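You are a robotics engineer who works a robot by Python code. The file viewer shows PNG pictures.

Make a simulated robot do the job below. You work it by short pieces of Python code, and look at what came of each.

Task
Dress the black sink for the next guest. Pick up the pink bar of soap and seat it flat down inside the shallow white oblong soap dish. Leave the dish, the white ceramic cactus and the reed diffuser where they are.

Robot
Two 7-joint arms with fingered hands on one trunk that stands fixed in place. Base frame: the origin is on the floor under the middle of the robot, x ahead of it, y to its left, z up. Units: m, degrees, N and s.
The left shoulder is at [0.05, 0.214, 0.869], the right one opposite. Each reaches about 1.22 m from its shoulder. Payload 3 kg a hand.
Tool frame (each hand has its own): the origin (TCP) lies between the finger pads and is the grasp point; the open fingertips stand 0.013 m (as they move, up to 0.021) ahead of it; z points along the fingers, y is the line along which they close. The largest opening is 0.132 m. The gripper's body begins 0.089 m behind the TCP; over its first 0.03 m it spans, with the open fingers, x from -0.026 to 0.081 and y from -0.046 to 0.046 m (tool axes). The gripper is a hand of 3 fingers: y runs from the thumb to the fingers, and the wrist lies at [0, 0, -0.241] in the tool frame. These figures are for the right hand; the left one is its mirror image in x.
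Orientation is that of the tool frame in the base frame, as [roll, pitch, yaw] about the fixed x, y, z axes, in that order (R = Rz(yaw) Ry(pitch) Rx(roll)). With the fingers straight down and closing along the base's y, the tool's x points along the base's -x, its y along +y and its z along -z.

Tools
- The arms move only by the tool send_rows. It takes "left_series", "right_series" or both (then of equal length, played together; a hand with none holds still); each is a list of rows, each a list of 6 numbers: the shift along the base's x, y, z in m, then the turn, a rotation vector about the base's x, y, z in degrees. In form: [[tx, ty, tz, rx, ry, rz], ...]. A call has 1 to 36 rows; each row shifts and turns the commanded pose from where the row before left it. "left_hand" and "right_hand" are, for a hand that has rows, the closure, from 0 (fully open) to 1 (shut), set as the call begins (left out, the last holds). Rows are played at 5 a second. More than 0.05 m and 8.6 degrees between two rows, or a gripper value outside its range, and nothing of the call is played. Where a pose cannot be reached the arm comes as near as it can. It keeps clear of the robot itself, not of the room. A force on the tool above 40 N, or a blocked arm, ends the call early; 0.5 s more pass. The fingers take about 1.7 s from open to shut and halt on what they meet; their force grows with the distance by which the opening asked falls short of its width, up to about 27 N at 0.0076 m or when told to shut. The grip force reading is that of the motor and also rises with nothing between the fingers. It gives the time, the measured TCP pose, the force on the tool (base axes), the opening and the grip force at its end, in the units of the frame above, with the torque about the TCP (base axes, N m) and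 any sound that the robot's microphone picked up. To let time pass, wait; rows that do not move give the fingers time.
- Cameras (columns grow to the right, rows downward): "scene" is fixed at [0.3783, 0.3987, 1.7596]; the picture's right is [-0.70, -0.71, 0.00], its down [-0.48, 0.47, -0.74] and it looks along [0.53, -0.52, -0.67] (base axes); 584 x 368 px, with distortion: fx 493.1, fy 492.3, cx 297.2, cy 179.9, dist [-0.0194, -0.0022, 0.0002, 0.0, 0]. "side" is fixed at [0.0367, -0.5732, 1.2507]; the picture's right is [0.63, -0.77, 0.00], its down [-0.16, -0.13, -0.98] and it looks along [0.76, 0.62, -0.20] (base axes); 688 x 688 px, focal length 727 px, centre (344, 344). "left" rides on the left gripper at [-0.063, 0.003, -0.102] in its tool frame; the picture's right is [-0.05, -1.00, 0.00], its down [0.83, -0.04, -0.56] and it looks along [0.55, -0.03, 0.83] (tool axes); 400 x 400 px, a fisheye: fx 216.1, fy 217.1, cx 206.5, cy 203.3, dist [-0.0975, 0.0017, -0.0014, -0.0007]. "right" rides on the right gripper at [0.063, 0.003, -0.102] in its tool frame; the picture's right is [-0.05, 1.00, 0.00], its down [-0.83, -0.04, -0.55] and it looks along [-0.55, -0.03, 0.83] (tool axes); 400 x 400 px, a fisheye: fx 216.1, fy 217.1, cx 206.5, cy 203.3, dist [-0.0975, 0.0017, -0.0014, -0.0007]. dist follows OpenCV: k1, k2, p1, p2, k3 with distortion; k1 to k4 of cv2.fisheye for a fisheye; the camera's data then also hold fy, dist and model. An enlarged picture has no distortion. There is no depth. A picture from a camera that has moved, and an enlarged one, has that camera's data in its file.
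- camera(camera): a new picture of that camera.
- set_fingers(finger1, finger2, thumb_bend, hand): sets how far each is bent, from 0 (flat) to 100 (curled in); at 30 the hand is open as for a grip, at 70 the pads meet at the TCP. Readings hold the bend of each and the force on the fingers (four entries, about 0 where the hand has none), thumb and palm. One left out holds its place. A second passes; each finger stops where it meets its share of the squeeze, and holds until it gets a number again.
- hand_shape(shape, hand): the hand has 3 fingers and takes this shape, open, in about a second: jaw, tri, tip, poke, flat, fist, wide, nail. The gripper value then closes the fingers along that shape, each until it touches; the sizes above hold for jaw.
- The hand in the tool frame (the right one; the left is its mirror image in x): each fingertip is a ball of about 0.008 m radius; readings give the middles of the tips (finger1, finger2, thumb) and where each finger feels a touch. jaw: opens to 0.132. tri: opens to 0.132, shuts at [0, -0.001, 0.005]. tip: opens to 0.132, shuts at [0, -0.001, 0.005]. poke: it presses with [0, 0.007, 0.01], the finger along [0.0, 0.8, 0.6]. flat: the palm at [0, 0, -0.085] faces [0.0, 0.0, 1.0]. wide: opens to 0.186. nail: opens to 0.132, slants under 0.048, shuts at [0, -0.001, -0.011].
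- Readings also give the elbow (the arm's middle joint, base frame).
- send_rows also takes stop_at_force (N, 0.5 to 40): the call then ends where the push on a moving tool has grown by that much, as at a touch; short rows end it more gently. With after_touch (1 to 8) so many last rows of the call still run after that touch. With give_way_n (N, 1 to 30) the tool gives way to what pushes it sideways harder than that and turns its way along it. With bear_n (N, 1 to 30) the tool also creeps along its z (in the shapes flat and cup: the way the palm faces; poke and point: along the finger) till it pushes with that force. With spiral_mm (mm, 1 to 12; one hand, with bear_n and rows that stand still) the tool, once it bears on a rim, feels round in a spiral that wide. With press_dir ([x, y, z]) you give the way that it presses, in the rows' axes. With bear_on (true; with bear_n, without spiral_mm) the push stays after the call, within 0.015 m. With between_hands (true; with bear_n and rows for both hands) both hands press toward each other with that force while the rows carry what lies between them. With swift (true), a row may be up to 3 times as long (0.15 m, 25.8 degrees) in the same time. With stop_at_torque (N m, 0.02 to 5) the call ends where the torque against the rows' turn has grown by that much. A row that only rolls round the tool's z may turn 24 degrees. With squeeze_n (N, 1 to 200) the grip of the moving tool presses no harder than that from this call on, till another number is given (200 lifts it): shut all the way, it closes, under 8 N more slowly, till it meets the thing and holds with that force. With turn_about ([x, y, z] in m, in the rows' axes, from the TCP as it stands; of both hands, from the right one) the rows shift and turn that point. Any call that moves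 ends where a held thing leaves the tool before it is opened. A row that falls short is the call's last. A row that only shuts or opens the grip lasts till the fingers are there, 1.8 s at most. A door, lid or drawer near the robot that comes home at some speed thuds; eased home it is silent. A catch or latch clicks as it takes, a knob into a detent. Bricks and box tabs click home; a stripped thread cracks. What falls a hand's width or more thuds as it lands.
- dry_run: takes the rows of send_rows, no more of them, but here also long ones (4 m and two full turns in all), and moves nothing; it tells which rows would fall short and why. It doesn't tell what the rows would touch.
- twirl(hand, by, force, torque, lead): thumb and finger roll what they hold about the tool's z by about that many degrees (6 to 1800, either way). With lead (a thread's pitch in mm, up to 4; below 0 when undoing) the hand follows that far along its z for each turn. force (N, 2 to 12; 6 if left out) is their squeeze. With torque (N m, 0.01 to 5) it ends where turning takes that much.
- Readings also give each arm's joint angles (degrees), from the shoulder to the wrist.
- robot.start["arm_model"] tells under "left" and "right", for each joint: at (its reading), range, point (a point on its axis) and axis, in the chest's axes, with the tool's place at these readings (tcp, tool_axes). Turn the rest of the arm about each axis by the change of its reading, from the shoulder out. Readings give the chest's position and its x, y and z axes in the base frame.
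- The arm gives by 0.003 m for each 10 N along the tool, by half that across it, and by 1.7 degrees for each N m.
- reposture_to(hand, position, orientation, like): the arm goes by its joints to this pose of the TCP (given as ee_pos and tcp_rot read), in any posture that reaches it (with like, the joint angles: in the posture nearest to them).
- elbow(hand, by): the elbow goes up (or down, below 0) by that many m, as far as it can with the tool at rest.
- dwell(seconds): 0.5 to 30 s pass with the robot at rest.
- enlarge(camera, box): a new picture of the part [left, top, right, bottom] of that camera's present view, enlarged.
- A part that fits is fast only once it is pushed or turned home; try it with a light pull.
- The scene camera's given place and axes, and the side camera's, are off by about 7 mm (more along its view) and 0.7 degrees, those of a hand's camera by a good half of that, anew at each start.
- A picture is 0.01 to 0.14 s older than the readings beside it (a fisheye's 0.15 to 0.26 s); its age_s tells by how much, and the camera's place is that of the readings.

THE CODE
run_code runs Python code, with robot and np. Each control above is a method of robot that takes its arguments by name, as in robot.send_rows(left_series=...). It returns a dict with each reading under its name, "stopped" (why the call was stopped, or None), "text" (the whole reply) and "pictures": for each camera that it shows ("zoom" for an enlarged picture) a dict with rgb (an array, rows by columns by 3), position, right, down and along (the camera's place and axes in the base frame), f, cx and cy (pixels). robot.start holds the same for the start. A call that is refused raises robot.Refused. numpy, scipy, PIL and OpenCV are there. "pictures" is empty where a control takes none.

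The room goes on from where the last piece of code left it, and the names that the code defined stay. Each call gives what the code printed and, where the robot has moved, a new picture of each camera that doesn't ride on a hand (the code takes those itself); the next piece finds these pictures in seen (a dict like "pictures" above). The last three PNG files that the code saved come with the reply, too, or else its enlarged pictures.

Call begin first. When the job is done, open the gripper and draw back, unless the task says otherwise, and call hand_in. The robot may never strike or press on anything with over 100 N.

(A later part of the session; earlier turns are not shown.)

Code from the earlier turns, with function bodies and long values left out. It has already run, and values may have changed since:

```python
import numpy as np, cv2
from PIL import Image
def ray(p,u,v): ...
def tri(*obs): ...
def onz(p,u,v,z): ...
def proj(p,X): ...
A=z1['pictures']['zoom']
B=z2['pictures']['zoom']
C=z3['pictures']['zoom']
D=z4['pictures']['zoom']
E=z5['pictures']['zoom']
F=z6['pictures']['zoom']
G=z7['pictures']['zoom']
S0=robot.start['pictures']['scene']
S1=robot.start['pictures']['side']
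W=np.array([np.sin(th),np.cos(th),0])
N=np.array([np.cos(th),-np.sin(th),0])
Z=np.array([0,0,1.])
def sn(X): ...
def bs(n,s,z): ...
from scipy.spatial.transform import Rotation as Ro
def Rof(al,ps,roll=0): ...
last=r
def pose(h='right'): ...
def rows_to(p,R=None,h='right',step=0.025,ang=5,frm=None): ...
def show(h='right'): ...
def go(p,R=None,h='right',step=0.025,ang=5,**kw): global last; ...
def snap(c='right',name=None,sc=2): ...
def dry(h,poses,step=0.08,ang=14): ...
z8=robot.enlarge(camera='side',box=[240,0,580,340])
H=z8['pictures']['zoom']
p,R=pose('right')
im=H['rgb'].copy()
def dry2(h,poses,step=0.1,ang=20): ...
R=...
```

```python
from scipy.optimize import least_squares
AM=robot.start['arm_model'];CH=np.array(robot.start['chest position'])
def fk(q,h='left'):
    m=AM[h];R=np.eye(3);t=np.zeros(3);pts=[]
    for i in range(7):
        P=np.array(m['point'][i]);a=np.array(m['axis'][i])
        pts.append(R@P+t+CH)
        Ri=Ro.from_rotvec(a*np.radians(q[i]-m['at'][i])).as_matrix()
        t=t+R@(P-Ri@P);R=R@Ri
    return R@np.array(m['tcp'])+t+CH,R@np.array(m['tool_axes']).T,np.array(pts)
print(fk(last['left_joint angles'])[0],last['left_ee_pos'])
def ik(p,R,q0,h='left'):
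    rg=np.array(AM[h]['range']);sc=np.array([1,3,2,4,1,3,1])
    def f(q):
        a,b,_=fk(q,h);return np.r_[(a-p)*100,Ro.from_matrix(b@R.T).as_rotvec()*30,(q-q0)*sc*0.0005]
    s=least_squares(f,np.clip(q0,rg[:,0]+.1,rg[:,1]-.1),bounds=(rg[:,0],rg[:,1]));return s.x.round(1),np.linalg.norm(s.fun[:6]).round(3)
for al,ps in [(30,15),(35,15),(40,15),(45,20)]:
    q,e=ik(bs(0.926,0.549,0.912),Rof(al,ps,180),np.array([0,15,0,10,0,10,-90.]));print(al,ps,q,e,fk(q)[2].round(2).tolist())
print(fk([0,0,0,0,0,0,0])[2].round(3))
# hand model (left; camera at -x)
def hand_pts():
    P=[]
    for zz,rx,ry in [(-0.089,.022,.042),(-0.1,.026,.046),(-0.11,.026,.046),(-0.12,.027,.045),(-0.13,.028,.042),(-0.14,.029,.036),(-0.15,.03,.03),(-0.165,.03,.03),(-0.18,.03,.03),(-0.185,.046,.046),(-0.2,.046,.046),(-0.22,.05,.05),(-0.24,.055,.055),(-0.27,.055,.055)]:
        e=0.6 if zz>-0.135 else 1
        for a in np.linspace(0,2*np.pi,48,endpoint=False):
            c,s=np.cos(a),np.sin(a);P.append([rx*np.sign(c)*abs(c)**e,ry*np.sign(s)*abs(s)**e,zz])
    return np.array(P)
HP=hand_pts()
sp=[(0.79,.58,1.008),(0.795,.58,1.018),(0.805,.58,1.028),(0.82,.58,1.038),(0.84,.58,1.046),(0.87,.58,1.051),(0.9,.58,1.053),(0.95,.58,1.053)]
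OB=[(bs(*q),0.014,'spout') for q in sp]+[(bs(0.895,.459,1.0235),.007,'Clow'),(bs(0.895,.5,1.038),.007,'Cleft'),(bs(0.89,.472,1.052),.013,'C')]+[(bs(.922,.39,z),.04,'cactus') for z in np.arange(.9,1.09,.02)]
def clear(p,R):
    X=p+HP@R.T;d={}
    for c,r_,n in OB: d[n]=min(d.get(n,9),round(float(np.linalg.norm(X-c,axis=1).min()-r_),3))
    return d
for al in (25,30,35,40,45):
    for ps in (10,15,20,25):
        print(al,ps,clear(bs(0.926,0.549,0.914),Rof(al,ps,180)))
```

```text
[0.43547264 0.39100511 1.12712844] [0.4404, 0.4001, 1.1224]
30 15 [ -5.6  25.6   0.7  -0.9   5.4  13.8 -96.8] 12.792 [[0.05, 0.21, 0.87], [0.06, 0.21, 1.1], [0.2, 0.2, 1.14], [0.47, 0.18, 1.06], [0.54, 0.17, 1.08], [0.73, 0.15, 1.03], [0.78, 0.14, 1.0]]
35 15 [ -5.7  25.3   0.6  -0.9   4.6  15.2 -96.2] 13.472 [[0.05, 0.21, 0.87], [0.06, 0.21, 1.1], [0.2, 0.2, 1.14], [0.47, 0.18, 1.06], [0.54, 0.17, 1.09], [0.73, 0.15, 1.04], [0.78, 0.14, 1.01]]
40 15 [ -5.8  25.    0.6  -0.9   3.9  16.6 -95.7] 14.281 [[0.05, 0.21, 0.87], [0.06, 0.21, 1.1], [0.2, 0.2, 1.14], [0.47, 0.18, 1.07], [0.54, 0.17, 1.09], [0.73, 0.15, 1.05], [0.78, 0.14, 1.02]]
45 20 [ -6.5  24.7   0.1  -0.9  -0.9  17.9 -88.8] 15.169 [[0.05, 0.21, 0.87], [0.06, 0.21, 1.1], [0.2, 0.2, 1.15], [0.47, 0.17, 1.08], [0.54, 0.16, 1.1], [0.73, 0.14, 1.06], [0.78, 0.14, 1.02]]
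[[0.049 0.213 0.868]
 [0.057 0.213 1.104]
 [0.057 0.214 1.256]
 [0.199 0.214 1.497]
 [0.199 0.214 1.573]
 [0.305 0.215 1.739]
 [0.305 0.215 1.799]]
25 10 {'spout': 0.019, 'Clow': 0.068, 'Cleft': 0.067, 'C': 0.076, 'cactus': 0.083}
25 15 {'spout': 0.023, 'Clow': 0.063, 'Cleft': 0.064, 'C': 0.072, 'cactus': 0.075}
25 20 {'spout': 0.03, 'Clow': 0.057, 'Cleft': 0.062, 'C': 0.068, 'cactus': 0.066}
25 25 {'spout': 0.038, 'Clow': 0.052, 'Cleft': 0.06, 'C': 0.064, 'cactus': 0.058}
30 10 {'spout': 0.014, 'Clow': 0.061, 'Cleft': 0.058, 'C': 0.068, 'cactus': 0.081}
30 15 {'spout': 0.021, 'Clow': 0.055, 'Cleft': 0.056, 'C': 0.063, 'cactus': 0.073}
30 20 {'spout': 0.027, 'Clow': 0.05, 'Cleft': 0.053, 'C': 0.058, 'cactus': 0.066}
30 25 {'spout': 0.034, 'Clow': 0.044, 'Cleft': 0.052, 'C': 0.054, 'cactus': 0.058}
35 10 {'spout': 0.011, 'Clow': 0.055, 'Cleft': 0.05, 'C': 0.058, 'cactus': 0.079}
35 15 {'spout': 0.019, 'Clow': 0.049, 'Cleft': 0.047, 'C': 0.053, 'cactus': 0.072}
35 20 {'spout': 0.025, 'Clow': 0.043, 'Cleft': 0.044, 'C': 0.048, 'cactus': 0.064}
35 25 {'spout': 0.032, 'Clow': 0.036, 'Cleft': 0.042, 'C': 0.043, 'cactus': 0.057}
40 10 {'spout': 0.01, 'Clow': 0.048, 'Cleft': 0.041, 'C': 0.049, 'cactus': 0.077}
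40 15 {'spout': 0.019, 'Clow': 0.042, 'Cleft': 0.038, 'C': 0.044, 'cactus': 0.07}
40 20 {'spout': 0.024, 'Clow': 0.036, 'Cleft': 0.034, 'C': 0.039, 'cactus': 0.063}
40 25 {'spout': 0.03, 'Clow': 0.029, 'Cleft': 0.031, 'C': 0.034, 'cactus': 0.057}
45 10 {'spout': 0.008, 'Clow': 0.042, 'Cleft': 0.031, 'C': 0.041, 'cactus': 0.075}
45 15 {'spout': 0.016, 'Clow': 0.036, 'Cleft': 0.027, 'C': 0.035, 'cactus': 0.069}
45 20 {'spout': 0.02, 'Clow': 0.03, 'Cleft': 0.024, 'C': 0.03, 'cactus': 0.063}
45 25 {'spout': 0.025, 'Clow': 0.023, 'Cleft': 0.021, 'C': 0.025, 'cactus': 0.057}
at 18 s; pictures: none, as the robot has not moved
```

```python
go(bs(0.38,0.5,1.13),Rof(80,20,90),'left',0.04,8)
go(bs(0.55,0.45,1.09),Rof(70,17,180),'left',0.04,8)
go(bs(0.68,0.46,1.03),Rof(50,17,180),'left',0.03,6)
L1=snap('left')
```

```text
stop None t 20.9 nsz [0.3811 0.4979 1.1282] rot [169.8, -0.2, 84.7] F [-0.2, 0.0, 0.3] w 0.1317 g 0.0 ff [0.0, 0.0, 0.0, 0.0, 0.0, 0.1] q [-11.2, 2.0, 15.3, 19.8, -30.7, 27.8, 0.4] elb [0.2575, 0.3188, 1.4478]
stop None t 23.8 nsz [0.5471 0.4493 1.0907] rot [-179.8, -20.0, -7.5] F [-0.2, -0.1, 0.3] w 0.1317 g 0.0 ff [0.1, 0.0, 0.1, 0.1, 0.0, 0.1] q [-31.1, 5.4, 20.3, 16.9, -42.0, 23.8, -80.1] elb [0.3554, 0.2573, 1.4006]
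stop None t 25.3 nsz [0.6807 0.4607 1.0281] rot [-179.6, -39.6, -8.7] F [-0.5, -0.6, 0.6] w 0.1317 g 0.1 ff [0.0, 0.0, 0.0, 0.1, 0.0, 0.0] q [-27.6, 9.2, 19.3, 19.2, -47.8, 11.5, -71.7] elb [0.4107, 0.2306, 1.3375]
at 25 s; pictures: scene, side, left.png
```

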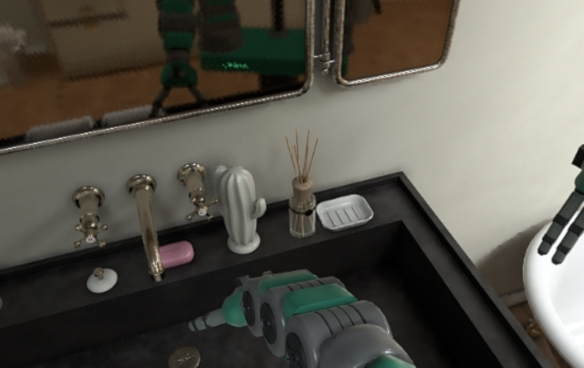

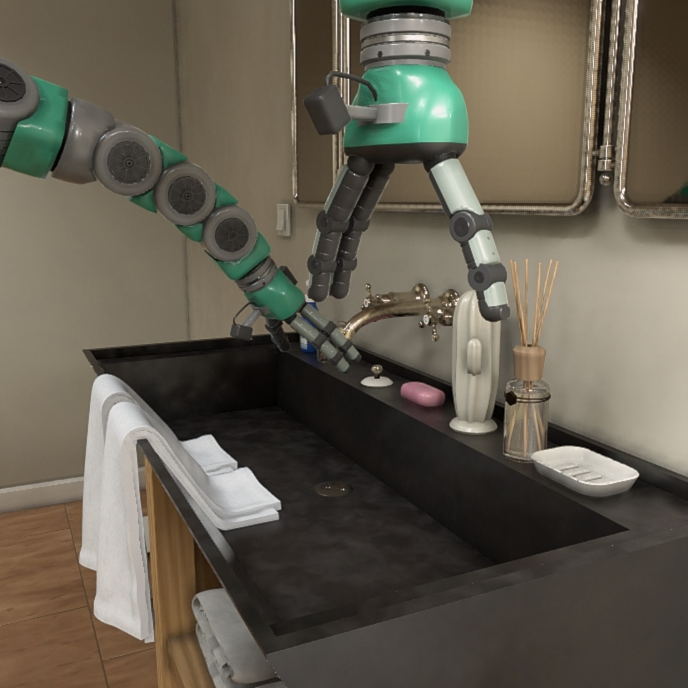

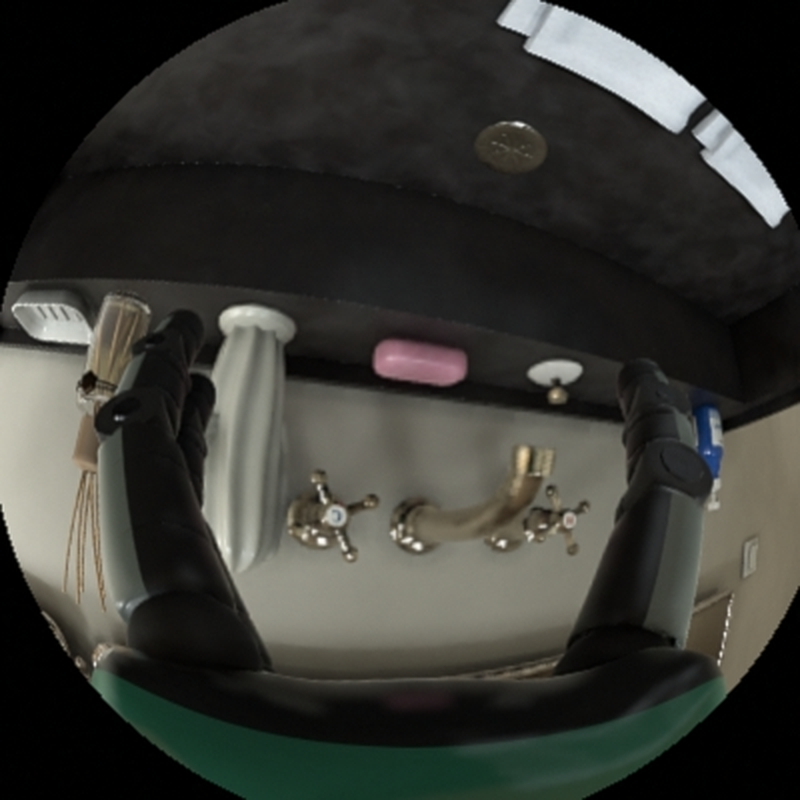

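```python
def zoom(c,box,name=None,marks=None):
    p=robot.enlarge(camera=c,box=box)['pictures']['zoom']
    if name:
        im=p['rgb'].copy()
        if marks is not None:
            for u,v in proj(p,marks): cv2.circle(im,(int(round(u)),int(round(v))),2,(0,255,0),-1)
        Image.fromarray(im).save(name+'.png')
    return p
def tips(h='left'):
    p,R=pose(h);return p+np.array(last[h+'_fingertips'])@R.T
def zat(c,X,half,name=None,marks=None):
    P=robot.camera(camera=c)['pictures'][c];u,v=proj(P,X)[0]
    hh,ww=P['rgb'].shape[:2]
    u=np.clip(u,half,ww-half);v=np.clip(v,half,hh-half)
    return zoom(c,[int(u-half),int(v-half),int(u+half),int(v+half)],name,marks)
SO=bs(0.926,0.549,0.905)
V1=zat('left',SO+[0,0,.06],75,'v1')
print(V1['rgb'].shape,{a:b for a,b in V1.items() if a!='rgb'})
go(bs(0.78,0.49,0.94),Rof(40,17,180),'left',0.02,4)
V2=zat('left',SO,60,'v2')
K1=zat('side',tips().mean(0),70,'k1',tips());T1=tips()
```

```text
(400, 400, 3) {'position': array([0.6996, 0.1418, 1.0682]), 'right': array([ 0.1082,  0.9937, -0.0284]), 'down': array([ 0.29  , -0.0043,  0.957 ]), 'along': array([ 0.9509, -0.1118, -0.2886]), 'f': 509.7, 'cx': 189.4, 'cy': 185.8, 'age_s': 0.243}
stop None t 27.3 nsz [0.7828 0.4915 0.942 ] rot [179.3, -50.2, -7.3] F [0.4, 0.6, -0.6] w 0.1317 g 0.0 ff [0.0, 0.0, 0.0, 0.1, 0.0, 0.0] q [-27.6, 15.4, 18.9, 17.1, -45.8, 4.2, -69.8] elb [0.4866, 0.1911, 1.2463]
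at 27 s; pictures: scene, side, v1.png, v2.png, k1.png
```

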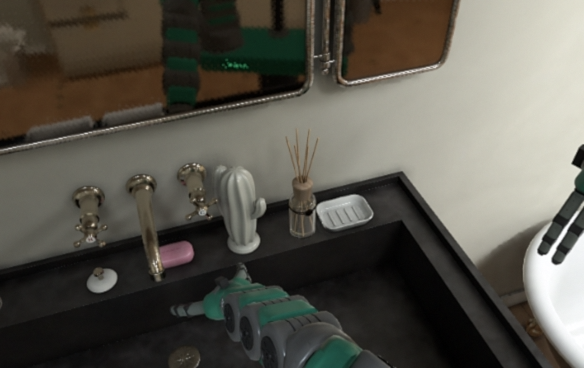

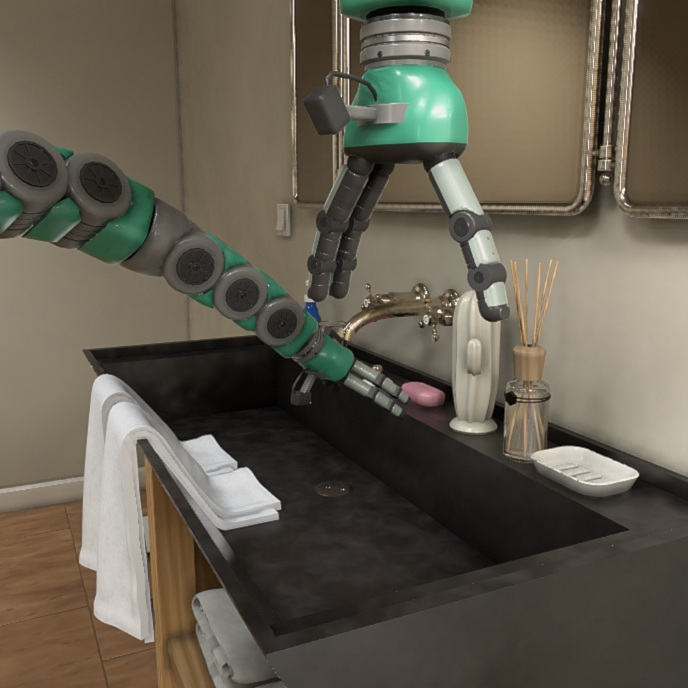

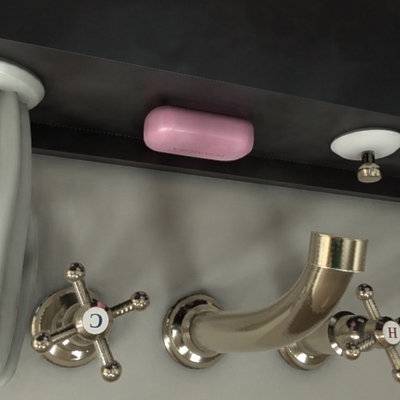

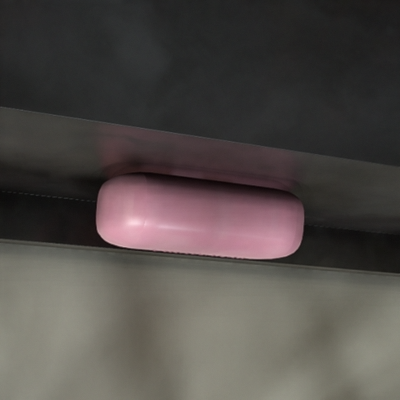

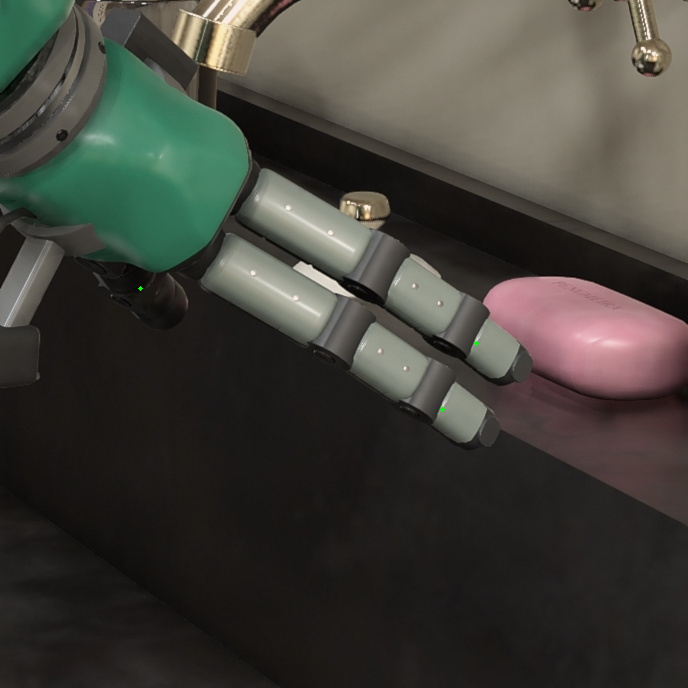

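```python
p,R=pose('left')
Image.fromarray(S1['rgb'][110:320,0:160]).resize((640,840),Image.LANCZOS).save('st.png')
mk=[p+R@np.array([x,0,zz]) for x in (0,0.03,0.05) for zz in (-0.089,-0.12,-0.15,-0.18)]
K2=zat('side',p+R@np.array([0,0,-0.13]),60,'k2',mk)
K3=zat('scene',p+R@np.array([0,0,-0.08]),55,'k3',np.vstack([mk,tips()]))
```

```text
at 27 s; pictures: st.png, k2.png, k3.png
```

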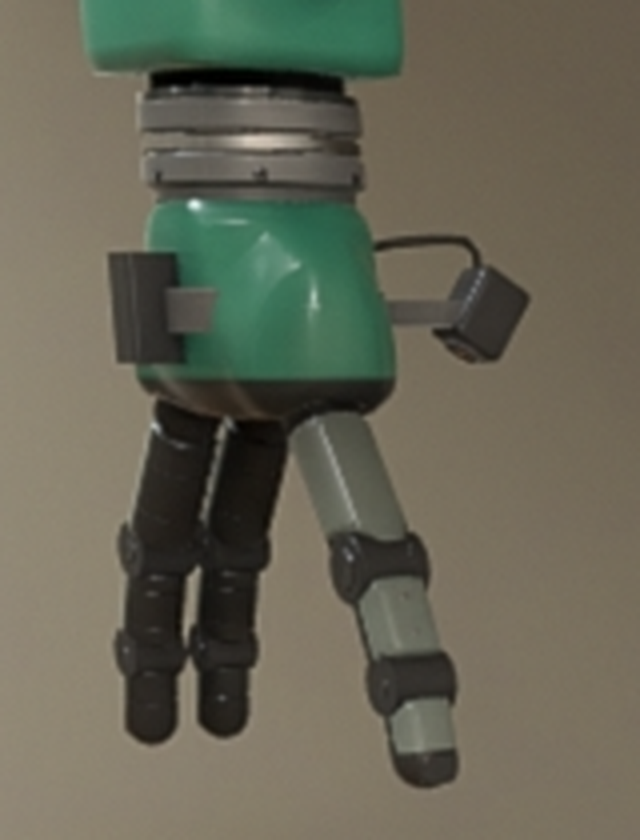

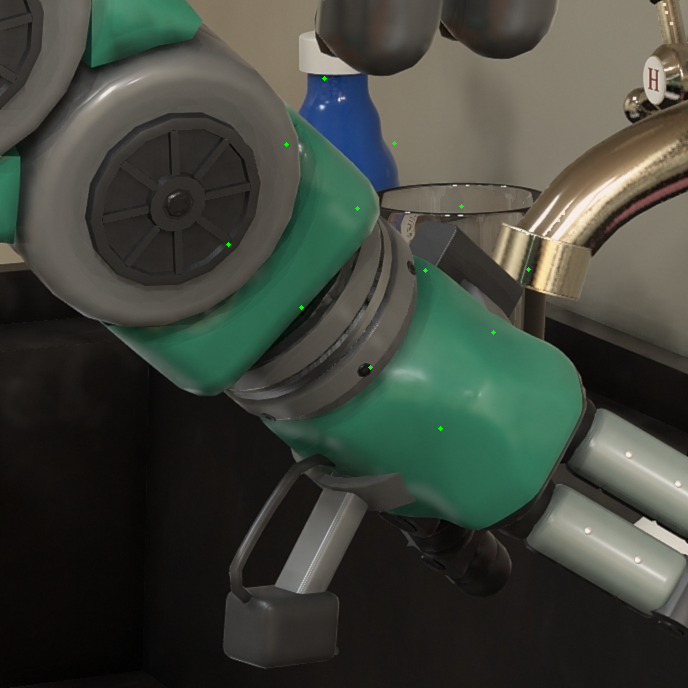

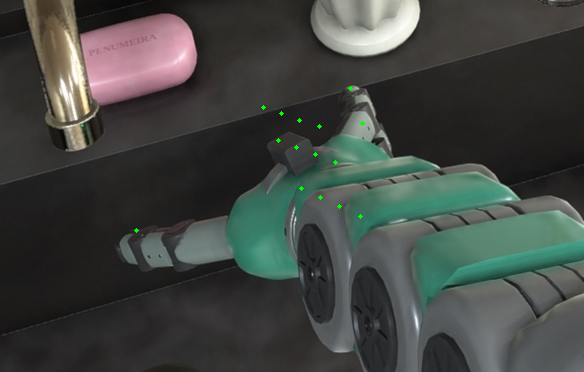

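```python
K4=zat('scene',tips()[2],22,'k4',tips())
K5=zat('scene',tips()[1],22,'k5',tips())
pl=robot.camera(camera='left')['pictures']['left']
im=cv2.resize(pl['rgb'],None,fx=2,fy=2,interpolation=cv2.INTER_CUBIC)
for u,v in proj(pl,tips()): cv2.circle(im,(int(u*2+.5),int(v*2+.5)),2,(0,255,0),-1)
Image.fromarray(im).save('l.png')
print(proj(K4,tips()),proj(K5,tips()),proj(K1,T1))
for n,a,b,c in [('C',(95,320),(321,145),(367,189)),('H',(392,332),(60,208),(137,124)),('Clow',(75,272),(338,157),(403,258)),('Cleft',(140,300),(289,156),(351,208)),('knob',(369,174),(78,281),(180,374))]:
    print(n,[ (sn(X),e) for X,e in (tri((V1,*a),(A,*b)),tri((V1,*a),(B,*c)),tri((A,*b),(B,*c)))])
```

```text
[[ 861.00175907  -80.91051412]
 [ 830.33314964 -166.47224741]
 [ 297.03480759  185.96448115]] [[ 322.97234285  273.88204959]
 [ 292.0734886   187.67796094]
 [-245.22859475  542.76061089]] [[442.37428826 409.00040187]
 [476.41974922 342.75169975]
 [140.44496861 287.70203654]]
C [(array([0.8747, 0.4717, 1.0586]), [0.0022, 0.0022]), (array([0.8873, 0.4709, 1.0564]), [0.0023, 0.0023]), (array([0.8855, 0.4722, 1.0516]), [0.0034, 0.0034])]
H [(array([0.8803, 0.6837, 1.057 ]), [0.0048, 0.0048]), (array([0.8884, 0.6836, 1.056 ]), [0.0031, 0.0031]), (array([0.8881, 0.6878, 1.0498]), [0.004, 0.004])]
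Clow [(array([0.8822, 0.4587, 1.0316]), [0.0021, 0.0021]), (array([0.8979, 0.458 , 1.0282]), [0.002, 0.002]), (array([0.8949, 0.4588, 1.0235]), [0.0041, 0.0041])]
Cleft [(array([0.8843, 0.4994, 1.0454]), [0.0022, 0.0022]), (array([0.8978, 0.5   , 1.0428]), [0.0023, 0.0023]), (array([0.8951, 0.5001, 1.0383]), [0.0035, 0.0035])]
knob [(array([0.9158, 0.7029, 0.9259]), [0.0049, 0.0049]), (array([0.9279, 0.7074, 0.9217]), [0.0026, 0.0026]), (array([0.9234, 0.7068, 0.9171]), [0.0039, 0.0039])]
at 27 s; pictures: k4.png, k5.png, l.png
```

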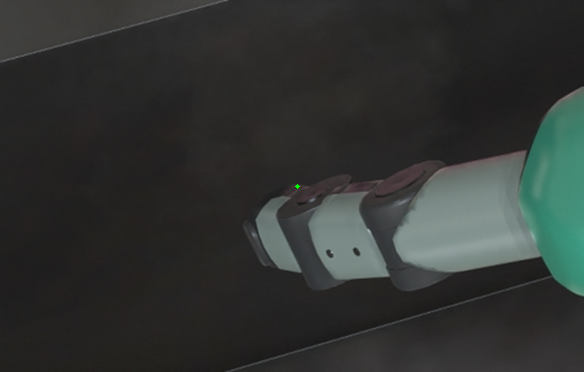

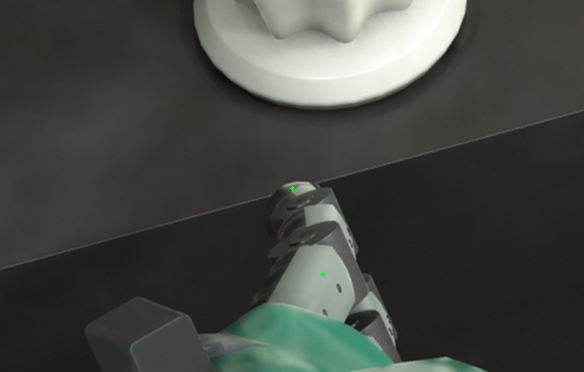

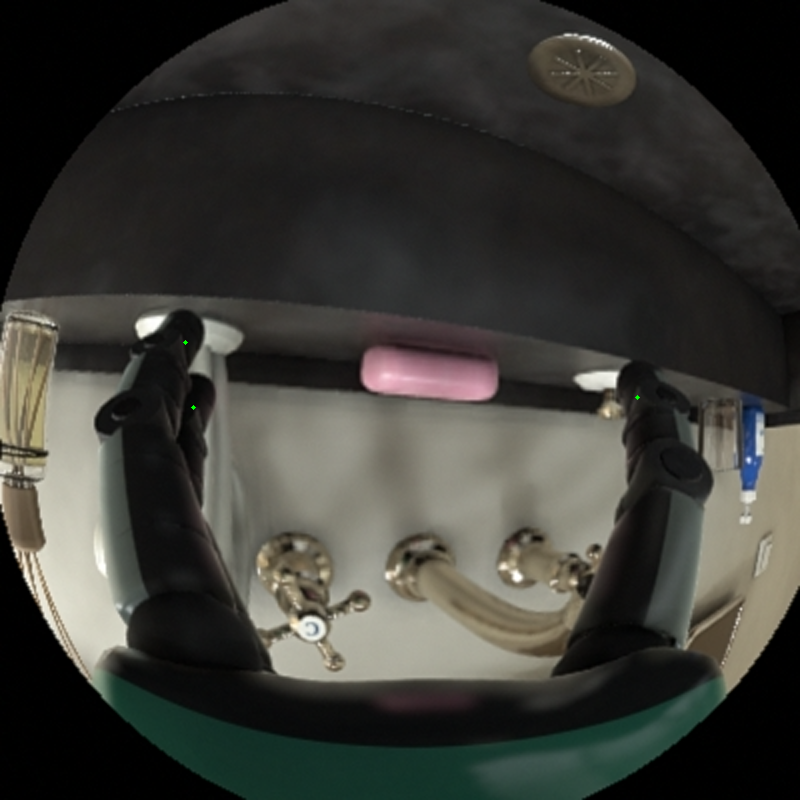

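```python
def hf(u,v): return ((u+.5)/2-.5,(v+.5)/2-.5)
Rl_now=pose('left')[1]
pr,Rr=pose('right');TR=pr+np.array(last['right_fingertips'])@Rr.T
def cam_of(p):
    P=np.array(p['position'])
    return 0 if abs(P[2]-1.7596)<1e-3 else 1 if abs(P[2]-1.2507)<1e-3 else 2
def corr(p,c):
    k=cam_of(p);x=c[6*k:6*k+6];M=np.stack([p['right'],p['down'],p['along']],1)
    M2=M@Ro.from_rotvec(np.radians(x[3:])).as_matrix();q=dict(p)
    q['position']=np.array(p['position'])+M@x[:3];q['right'],q['down'],q['along']=M2.T;return q
LM={'C':[(V1,95,320),(A,321,145),(B,367,189),(pl,*hf(313,628))],
'H':[(V1,392,332),(A,60,208),(B,137,124)],
'Clow':[(V1,75,272),(A,338,157),(B,403,258)],
'Cleft':[(V1,140,300),(A,289,156),(B,351,208),(pl,*hf(358,601))],
'Ctop':[(V1,111,372),(A,300,117),(B,372,114),(pl,*hf(335,661))],
'Cright':[(V1,41,343),(A,349,118),(B,426,165)],
'knob':[(V1,369,174),(A,78,283),(B,180,378)],
'drain':[(L1,*hf(511,146)),(pl,*hf(583,72)),(S0,184,357),(S1,333,488)],
'P':[(E,213,171),(F,307,291)],'A':[(E,330,143),(F,380,322)],
'corner':[(C,453,286),(D,574,649)],'rib2':[(C,269,260),(D,415,423)],'hex':[(C,189,264),(D,117,147)],
'spoutend':[(V1,338,252),(A,217,292),(B,61,248)]}
FT=[(K1,T1[0],472,425),(K1,T1[1],505,360),(K1,T1[2],165,305),(K4,T1[2],283,220),(K5,T1[1],293,208),
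(pl,T1[0],*hf(184,330)),(pl,T1[1],*hf(196,394)),(pl,T1[2],*hf(638,383)),(H,TR[0],157,592),(H,TR[1],203,587),(H,TR[2],511,629)]
def ba():
    names=list(LM);X0=np.concatenate([tri(*LM[n])[0] for n in names])
    def rr(p,X,u,v,c,s):
        o,d=ray(corr(p,c),u,v);e=X-o;dist=e@d;e=e-d*dist
        return e/np.hypot(s,0.6*dist/p['f'])
    def f(x):
        c=x[:18];r=[c/np.array([.005,.005,.008,.5,.5,.5]*2+[.003,.003,.004,.3,.3,.3])]
        for i,n in enumerate(names):
            for p,u,v in LM[n]: r.append(rr(p,x[18+3*i:21+3*i],u,v,c,0.003 if n=='spoutend' else 0.001))
        for p,X,u,v in FT: r.append(rr(p,X,u,v,c,0.001))
        return np.concatenate(r)
    s=least_squares(f,np.r_[np.zeros(18),X0],x_scale=np.r_[[.005,.005,.005,.5,.5,.5]*3,np.ones(len(X0))*.005],diff_step=None)
    print('cost',s.cost,len(s.fun),np.abs(s.fun).max());print(s.x[:18].round(4).reshape(3,6))
    for i,n in enumerate(names): print(n,sn(s.x[18+3*i:21+3*i]))
    return s.x[:18]
CC=ba()
def pink(p):
    h=cv2.cvtColor(p['rgb'],cv2.COLOR_RGB2HSV).astype(int);im=p['rgb'].astype(int)
    m=((im[...,0]-im[...,1]>22)&(im[...,2]-im[...,1]>0)&(im[...,0]>105)).astype(np.uint8)
    m=cv2.morphologyEx(m,cv2.MORPH_OPEN,np.ones((3,3),np.uint8))
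    cs,_=cv2.findContours(m,cv2.RETR_EXTERNAL,cv2.CHAIN_APPROX_NONE);return max(cs,key=cv2.contourArea)[:,0]
ims=[]
for p in (V1,V2,F,K3):
    c=pink(p);im=p['rgb'].copy();cv2.polylines(im,[cv2.convexHull(c)],True,(0,255,0),1)
    x0,y0=c.min(0)-15;x1,y1=c.max(0)+15;ims.append(cv2.resize(im[max(y0,0):y1,max(x0,0):x1],(480,300)))
Image.fromarray(np.vstack([np.hstack(ims[:2]),np.hstack(ims[2:])])).save('seg.png')
```

```text
cost 34.086541158732075 174 2.0799024542584865
[[-0.003  -0.0035  0.0096  0.0749  0.0887 -0.0893]
 [-0.0017  0.0017 -0.0015  0.3725 -0.3214  0.081 ]
 [-0.0016  0.0049 -0.0015  0.5696  0.624   0.0565]]
C [0.8797 0.4729 1.0599]
H [0.8787 0.6818 1.0609]
Clow [0.8883 0.4589 1.0326]
Cleft [0.8888 0.5003 1.0468]
Ctop [0.8894 0.4857 1.0885]
Cright [0.8892 0.4439 1.0739]
knob [0.9133 0.7012 0.9285]
drain [0.7607 0.5729 0.7593]
P [0.9208 0.5678 0.9281]
A [0.9205 0.5272 0.9281]
corner [0.8589 0.0195 0.9006]
rib2 [0.9298 0.1557 0.9082]
hex [0.8757 0.2489 0.9871]
spoutend [0.7861 0.5761 1.0256]
at 27 s; pictures: seg.png
```

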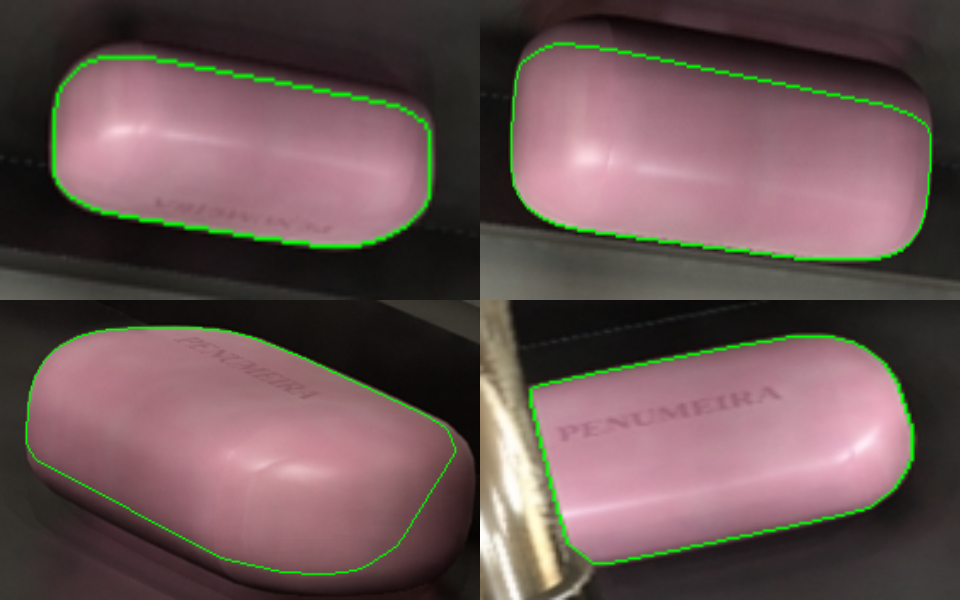

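```python
OUT=[(V2,[(96,212),(100,190),(112,177),(135,172),(200,180),(280,190),(298,197),(304,215),(303,240),(295,254),(275,259),(200,255),(125,248),(103,238)]),
(V1,[(143,130),(147,113),(162,105),(200,110),(245,119),(253,128),(253,148),(243,158),(225,161),(190,156),(158,151),(146,143)]),
(F,[(213,335),(218,310),(240,288),(280,282),(320,283),(350,289),(400,308),(455,333),(472,350),(477,375),(472,405),(455,422),(420,431),(380,433),(345,428),(290,403),(225,373),(215,358)]),
(E,[(200,134),(270,116),(340,100),(365,101),(390,117),(403,145),(408,180),(402,205),(380,226),(340,238),(280,253),(232,266)])]
def sdf(X,a,b,c,rc,re):
    q=np.abs(X[...,:2])-np.array([a-rc,b-rc]);d2=np.linalg.norm(np.maximum(q,0),axis=-1)+np.minimum(q.max(-1),0)-rc
    w=np.stack([d2+re,np.abs(X[...,2])-c+re],-1);return np.linalg.norm(np.maximum(w,0),axis=-1)+np.minimum(w.max(-1),0)-re
RS=[ray(corr(p,CC),u,v) for p,pts in OUT for u,v in pts]
O=np.array([o for o,d in RS]);Dd=np.array([d for o,d in RS])
def f(x):
    c=bs(*x[:3]);a=np.radians(x[3]);M=np.stack([np.cos(a)*W-np.sin(a)*N,np.cos(a)*N+np.sin(a)*W,Z],1)
    t=((c-O)*Dd).sum(1)[:,None]+np.linspace(-.06,.06,241)[None]
    X=(O[:,None]+t[...,None]*Dd[:,None]-c)@M
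    return sdf(X,*x[4:]).min(1)*1000
s=least_squares(f,[.918,.547,.914,0,.042,.026,.014,.02,.01],x_scale=[.001,.001,.001,1,.001,.001,.001,.001,.001])
print(s.x.round(4),np.abs(s.fun).max(),s.fun.std())
SX=s.x
print('ledge edge',[sn(onz(corr(A,CC),*q,0.900)) for q in [(60,372),(300,300),(584,215)]],[sn(onz(corr(B,CC),*q,0.900)) for q in [(0,402),(520,688)]],[sn(onz(corr(V1,CC),*q,0.900)) for q in [(0,39),(400,119)]])
p,R=pose('left')
for n,a,b in [('box top-back',(457,225),(294,149)),('box top-front',(521,287),(290,133))]:
    X,e=tri((corr(K2,CC),*a),(corr(K3,CC),*b));print(n,(R.T@(X-p)).round(3),e)
p0=np.array(robot.start['left_ee_pos']);R0=Ro.from_euler('xyz',robot.start['left_tcp_rot'],degrees=True).as_matrix()
for n,a,b in [('tb',(457,225),(110+0,254)),('tb2',(457,225),(140,254)),('tb3',(457,225),(175,254))]:
    o1,d1=ray(corr(K2,CC),*a);o2,d2=ray(corr(S1,CC),b[0]/4-.4,110+b[1]/4-.4)
    o1=R.T@(o1-p);d1=R.T@d1;o2=R0.T@(o2-p0);d2=R0.T@d2
    t=np.linalg.lstsq(np.stack([d1,-d2],1),o2-o1,rcond=None)[0];print(n,(o1+t[0]*d1).round(3),(o2+t[1]*d2).round(3))
```

```text
[ 0.922   0.5497  0.9128 -0.1723  0.0446  0.0248  0.0121  0.0184  0.0068] 3.7648502718664045 1.418484043879347
ledge edge [array([0.8441, 0.7268, 0.9   ]), array([0.8511, 0.5175, 0.9   ]), array([0.8602, 0.2365, 0.9   ])] [array([0.8561, 0.7963, 0.9   ]), array([0.847, 0.307, 0.9  ])] [array([0.8657, 0.3995, 0.9   ]), array([0.8666, 0.6962, 0.9   ])]
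box top-back [ 0.041 -0.    -0.131] [0.0028, 0.0028]
box top-front [ 0.041  0.006 -0.106] [0.0003, 0.0003]
tb [ 0.042  0.005 -0.134] [ 0.041  0.005 -0.134]
tb2 [ 0.042  0.005 -0.134] [ 0.035  0.001 -0.135]
tb3 [ 0.042  0.004 -0.133] [ 0.027 -0.003 -0.135]
at 27 s; pictures: none, as the robot has not moved
```

```python
def still(t=0.6):
    global last
    last=robot.dwell(seconds=t)
V2b=zat('left',SO,60,'v2b')
go(bs(0.74,0.47,1.00),Rof(45,17,180),'left',0.02,4)
go(bs(0.80,0.47,1.04),Rof(60,17,180),'left',0.02,4);still()
V3=zat('left',SO+[0,0,.05],85,'v3')
V3b=zat('left',SO,45,'v3b')
```

```text
stop None t 28.6 nsz [0.7378 0.4685 0.999 ] rot [-179.7, -45.1, -8.3] F [0.6, -0.4, 0.4] w 0.1317 g 0.1 ff [0.0, 0.0, 0.0, 0.0, 0.0, 0.0] q [-27.4, 12.0, 18.2, 18.1, -45.4, 8.2, -70.9] elb [0.4516, 0.2007, 1.306]
stop None t 30.0 nsz [0.8003 0.4704 1.0401] rot [179.7, -30.0, -8.1] F [0.4, 0.7, -0.7] w 0.1317 g 0.0 ff [0.0, 0.1, 0.0, 0.1, 0.0, 0.1] q [-27.3, 22.2, 11.9, 0.0, -6.4, 27.2, -96.1] elb [0.5334, 0.1168, 1.2452]
at 31 s; pictures: scene, side, v2b.png, v3.png, v3b.png
```

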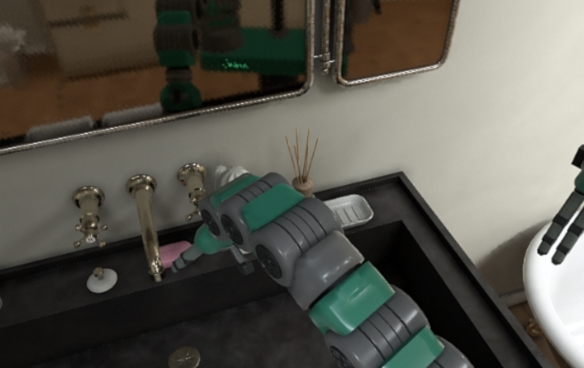

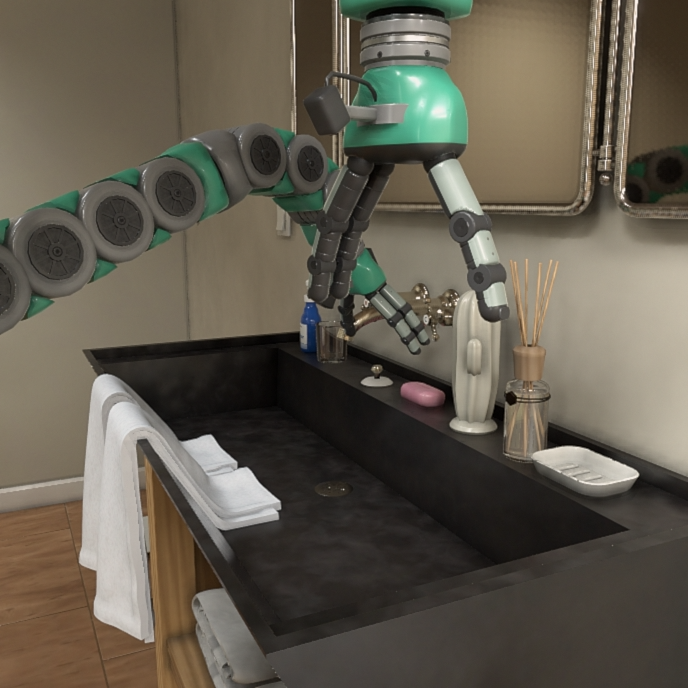

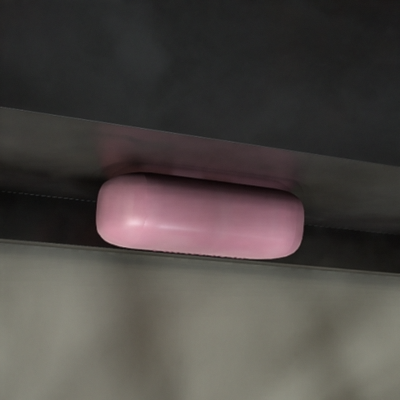

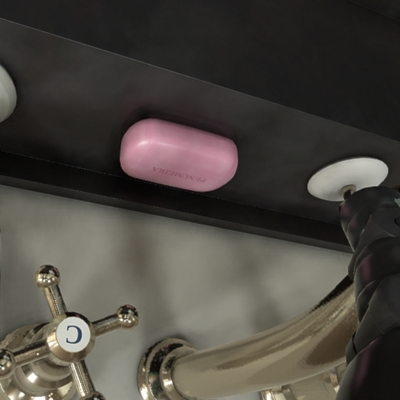

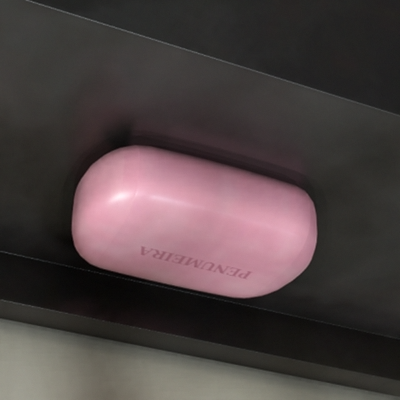

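```python
go(bs(0.75,0.45,1.02),Rof(52,17,180),'left',0.015,4)
LM['C'].append((V3,73,334));LM['Clow'].append((V3,47,277));LM['Cleft'].append((V3,127,317))
LM['P'].append((V3b,247,275));LM['A'].append((V3b,146,251))
OUT.append((V3b,[(72,215),(77,185),(95,162),(125,146),(150,146),(220,164),(285,183),(308,194),(317,225),(314,252),(300,273),(275,291),(245,298),(200,292),(140,279),(95,266),(77,250)]))
EDGE=[(A,60,372),(A,300,300),(A,584,215),(B,0,402),(B,520,688),(V1,0,39),(V1,400,119),(V2,0,107),(V2,400,172),(V3b,28,0),(V3b,400,114),(E,200,370),(E,584,267),(F,0,346),(F,660,688),(G,220,368),(G,584,258)]
def ba2():
    names=list(LM);X0=np.concatenate([tri(*[(corr(p,CC),u,v) for p,u,v in LM[n]])[0] for n in names])
    loc=lambda p,u,v:(p,np.stack([p['right'],p['down'],p['along']],1).T@ray(p,u,v)[1])
    LMl={n:[loc(*o) for o in LM[n]] for n in names};FTl=[(loc(p,u,v),X) for p,X,u,v in FT]
    OL=[loc(p,u,v) for p,pts in OUT for u,v in pts];EL=[loc(*o) for o in EDGE]
    def f(x):
        c=x[:18];Rc=[Ro.from_rotvec(np.radians(c[6*k+3:6*k+6])).as_matrix() for k in range(3)]
        def ry(o):
            p,d=o;k=cam_of(p);M=np.stack([p['right'],p['down'],p['along']],1)
            dd=M@Rc[k]@d;return p['position']+M@c[6*k:6*k+3],dd/np.linalg.norm(dd)
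        def rr(o,X,s):
            oo,d=ry(o);e=X-oo;dist=e@d;return (e-d*dist)/np.hypot(s,0.6*dist/o[0]['f'])
        r=[c/np.array([.005,.005,.008,.5,.5,.5]*2+[.003,.003,.004,.3,.3,.3])]
        for i,n in enumerate(names):
            for o in LMl[n]: r.append(rr(o,x[30+3*i:33+3*i],0.003 if n=='spoutend' else 0.001))
        for o,X in FTl: r.append(rr(o,X,0.001))
        y=x[18:27];RS=[ry(o) for o in OL];O=np.array([o for o,d in RS]);Dd=np.array([d for o,d in RS])
        cc=bs(*y[:3]);a=np.radians(y[3]);M=np.stack([np.cos(a)*W-np.sin(a)*N,np.cos(a)*N+np.sin(a)*W,Z],1)
        t=((cc-O)*Dd).sum(1)[:,None]+np.linspace(-.06,.06,241)[None]
        r.append(sdf((O[:,None]+t[...,None]*Dd[:,None]-cc)@M,*y[4:]).min(1)/0.001)
        e0=bs(x[27],0.5,x[28]);ed=W+x[29]*N
        for o in EL:
            oo,d=ry(o);nn=np.cross(d,ed);r.append([(oo-e0)@nn/np.linalg.norm(nn)/0.001])
        r.append([(y[2]-y[6]-x[28])/0.0005])
        return np.concatenate(r)
    s=least_squares(f,np.r_[CC,SX,.86,.9,0,X0],x_scale=np.r_[[.005,.005,.005,.5,.5,.5]*3,.001,.001,.001,1,[.001]*7,.01,np.ones(len(X0))*.005],max_nfev=40)
    print('cost',s.cost,len(s.fun),np.abs(s.fun).max());print(s.x[:18].round(4).reshape(3,6));print('soap',s.x[18:27].round(4),'edge',s.x[27:30].round(4))
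    for i,n in enumerate(names): print(n,sn(s.x[30+3*i:33+3*i]))
    print(s.fun[-(len(OL)+len(EL)+1):].round(1))
    return s.x[:18],s.x[18:27]
CC,SX=ba2()
```

```text
stop None t 31.9 nsz [0.7487 0.45   1.02  ] rot [-179.5, -38.2, -8.2] F [0.0, -0.2, 0.5] w 0.1317 g 0.0 ff [0.1, 0.0, 0.0, 0.0, 0.0, 0.0] q [-34.3, 13.3, 18.7, 13.5, -33.5, 14.2, -82.0] elb [0.4602, 0.1644, 1.3115]
cost 179.9089075992053 280 7.305420696241653
[[-5.0000e-04 -5.0000e-03  1.8100e-02 -1.2020e-01 -1.7210e-01 -9.9700e-02]
 [-4.0000e-04 -1.6000e-03  7.0000e-03  1.3460e-01 -3.7830e-01  9.3800e-02]
 [-2.9000e-03  7.0000e-03 -9.0000e-04  1.3284e+00  8.1520e-01  1.2500e-02]]
soap [0.9205 0.5492 0.911  1.2287 0.044  0.0249 0.012  0.0196 0.0074] edge [ 0.8559  0.8992 -0.0118]
C [0.8795 0.4729 1.0585]
H [0.8788 0.6816 1.0581]
Clow [0.888  0.4592 1.0312]
Cleft [0.8886 0.5005 1.0452]
Ctop [0.8891 0.486  1.0863]
Cright [0.8888 0.4445 1.0719]
knob [0.9134 0.7018 0.9255]
drain [0.7598 0.5726 0.7582]
P [0.9203 0.5691 0.9261]
A [0.9201 0.5292 0.9263]
corner [0.8598 0.0243 0.9   ]
rib2 [0.9298 0.1595 0.9074]
hex [0.8757 0.2516 0.986 ]
spoutend [0.7865 0.576  1.0239]
[-2.  -0.6  0.7  1.1  0.7  1.2  1.6  0.5  0.4  0.9  0.2 -1.  -0.8 -2.5
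  0.2  0.7 -1.1 -2.3 -2.7 -2.7 -0.2  1.2  1.1  0.8  0.7 -0.2  0.5  0.
  1.5  1.3  0.5  0.1  0.5  0.   0.4  1.4  0.8  0.7  0.7 -0.1 -0.7 -1.3
 -0.6 -0.1  1.   0.7  0.1  0.4  0.4  1.   0.1  0.4  0.3 -0.3 -0.9 -1.
 -1.   0.6 -0.1  0.9  1.   1.3  0.8  1.5  0.4 -0.6 -0.3 -1.3 -1.5 -0.9
 -0.8 -1.3 -1.3 -7.3 -3.7  0.9  0.3 -5.7  3.3  4.  -0.5 -0.3  2.8  1.6
  3.9  2.4  0.9  0.4 -2.5  0.2 -0.4]
at 32 s; pictures: scene, side
```

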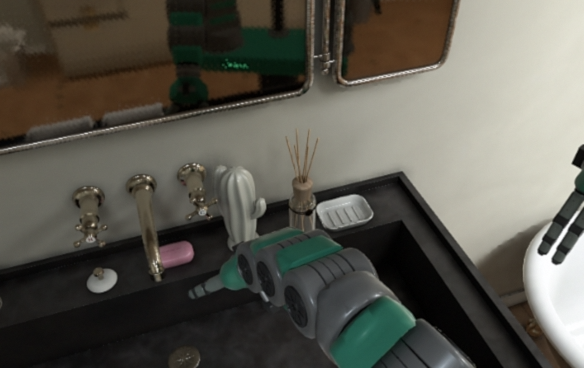

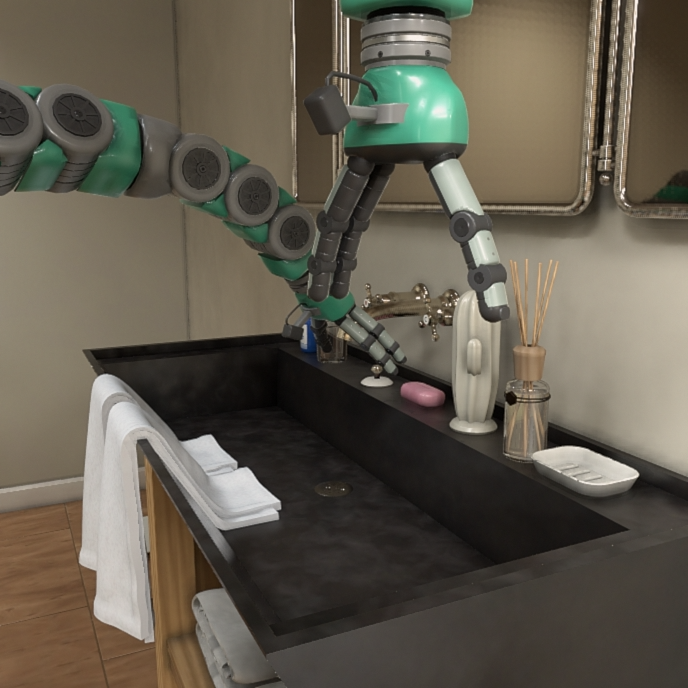

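```python
box=np.array([[x,y,zz] for x in (.03,.043) for y in (-.01,0,.01) for zz in (-.104,-.115,-.125,-.136)])
HP=np.vstack([hand_pts(),box])
OB=[(bs(q[0]-.006,q[1]-.003,q[2]+.008),0.0145,'spout') for q in sp]+[(bs(0.888,.459,1.031),.007,'Clow'),(bs(0.888,.5,1.045),.007,'Cleft'),(bs(0.88,.473,1.058),.013,'C')]+[(bs(.917,.39,z),.04,'cactus') for z in np.arange(.9,1.1,.02)]
def grasp(al,ps,roll,c,hz,half=0.052):
    R=Rof(al,ps,180+roll);t=np.array([[-.012,half,.005],[.012,half,.005],[0,-half,.004]])
    w=t@R.T;mid=(w[0]+w[2])/2;p=bs(c[0],c[1],hz)-mid
    return p,R,[sn(p+x) for x in w]
for al,ps,ro in [(25,8,-6),(25,8,6),(28,10,-6),(30,12,-6),(25,10,-5),(22,8,-5)]:
    p,R,t=grasp(al,ps,ro,(0.921,0.549),0.914);print(al,ps,ro,sn(p),t,clear(p,R))
p,R,t=grasp(26,10,-6,(0.921,0.549),0.914)
hd=np.cos(np.radians(10))*N+np.sin(np.radians(10))*W
print(dry2('left',[(p-0.18*hd+[0,0,.03],R),(p-0.08*hd+[0,0,.01],R),(p,R),(p-0.15*hd+[0,0,.02],R),(bs(.77,.15,.97),Rof(26,10,174)),(bs(.91,.148,.935),Rof(26,10,174))],0.04,8))
```

```text
25 8 -6 [0.9194 0.5494 0.9213] [array([0.9285, 0.4972, 0.9133]), array([0.9382, 0.5011, 0.9349]), array([0.9135, 0.6008, 0.9147])] {'spout': 0.012, 'Clow': 0.069, 'Cleft': 0.061, 'C': 0.073, 'cactus': 0.088}
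25 8 6 [0.9195 0.5482 0.9213] [array([0.9238, 0.4978, 0.9035]), array([0.9341, 0.4967, 0.9251]), array([0.9182, 0.6002, 0.9245])] {'spout': 0.013, 'Clow': 0.072, 'Cleft': 0.057, 'C': 0.069, 'cactus': 0.086}
28 10 -6 [0.9197 0.5494 0.9214] [array([0.9303, 0.4975, 0.9133]), array([0.9409, 0.5019, 0.9344]), array([0.9117, 0.6005, 0.9147])] {'spout': 0.012, 'Clow': 0.062, 'Cleft': 0.054, 'C': 0.066, 'cactus': 0.083}
30 12 -6 [0.92   0.5494 0.9214] [array([0.932 , 0.4978, 0.9133]), array([0.9432, 0.5028, 0.934 ]), array([0.91  , 0.6002, 0.9147])] {'spout': 0.015, 'Clow': 0.057, 'Cleft': 0.049, 'C': 0.06, 'cactus': 0.079}
25 10 -5 [0.9194 0.5492 0.9213] [array([0.9299, 0.4974, 0.9125]), array([0.9395, 0.5013, 0.9341]), array([0.9121, 0.6006, 0.9155])] {'spout': 0.016, 'Clow': 0.067, 'Cleft': 0.058, 'C': 0.071, 'cactus': 0.085}
22 8 -5 [0.919  0.5492 0.9212] [array([0.9282, 0.4972, 0.9125]), array([0.9368, 0.5005, 0.9346]), array([0.9138, 0.6008, 0.9155])] {'spout': 0.017, 'Clow': 0.074, 'Cleft': 0.065, 'C': 0.078, 'cactus': 0.089}
[4, 7, 10, 14, 24, 28] every row is in reach
at 32 s; pictures: scene, side
```

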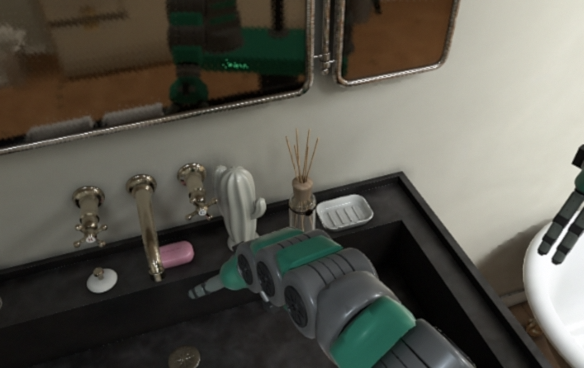

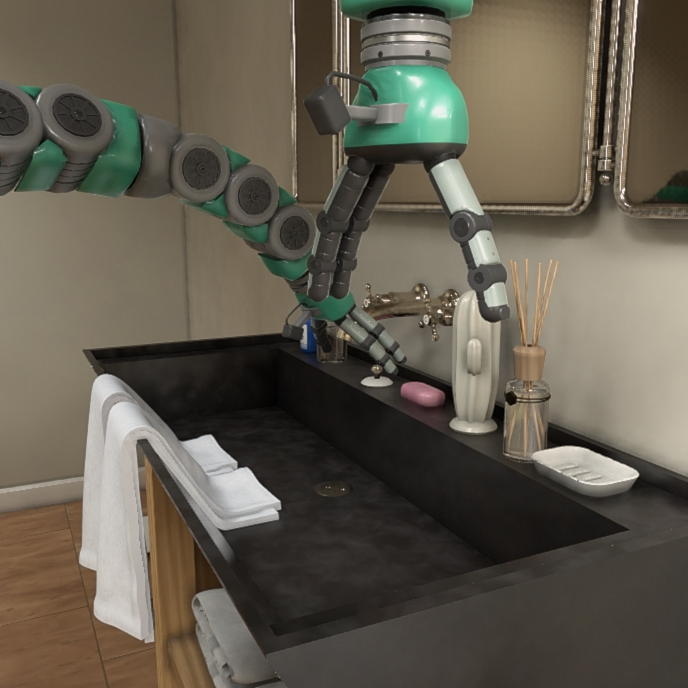

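```python
GP,GR,t=grasp(24,10,-6,(0.923,0.549),0.913);print(sn(GP),t,clear(GP,GR))
go(bs(0.72,0.47,0.97),Rof(38,14,178),'left',0.015,3)
go(GP-0.16*hd+[0,0,.015],GR,'left',0.015,3,left_hand=0.12)
go(GP-0.07*hd+[0,0,.006],GR,'left',0.01,3,stop_at_force=6)
still()
print([sn(x) for x in tips()],clear(*pose('left')))
Q1=snap('left')
Q2=zat('side',bs(0.84,0.55,0.97),90,'q2')
```

```text
[0.9212 0.5493 0.9203] [array([0.9323, 0.4975, 0.9123]), array([0.9415, 0.5017, 0.9341]), array([0.9137, 0.6005, 0.9137])] {'spout': 0.017, 'Clow': 0.067, 'Cleft': 0.06, 'C': 0.073, 'cactus': 0.084}
stop None t 33.4 nsz [0.721  0.4722 0.9722] rot [177.0, -51.5, -7.1] F [0.2, -0.5, -0.2] w 0.1317 g 0.0 ff [0.1, 0.1, 0.0, 0.1, 0.1, 0.0] q [-9.4, 12.0, 5.5, 23.3, -42.7, -0.3, -56.9] elb [0.4421, 0.1992, 1.3054]
stop None t 34.8 nsz [0.7624 0.5213 0.9333] rot [166.7, -65.3, -0.4] F [0.6, -0.4, -0.1] w 0.1147 g 0.0 ff [0.0, 0.0, 0.0, 0.0, 0.1, 0.0] q [3.7, 15.6, -3.0, 23.4, -30.3, -10.1, -59.2] elb [0.4892, 0.2136, 1.2298]
stop None t 39.0 nsz [0.8541 0.5351 0.9259] rot [166.5, -65.4, -0.3] F [0.3, -0.7, 0.7] w 0.115 g 0.0 ff [0.0, 0.1, 0.1, 0.0, 0.0, 0.0] q [1.8, 20.1, -2.6, 16.3, -46.5, -5.7, -41.4] elb [0.5436, 0.1987, 1.1786]
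[array([0.8681, 0.4691, 0.9192]), array([0.8774, 0.473 , 0.9423]), array([0.8434, 0.6011, 0.9175])] {'spout': 0.028, 'Clow': 0.109, 'Cleft': 0.109, 'C': 0.108, 'cactus': 0.12}
at 40 s; pictures: scene, side, left.png, q2.png
```

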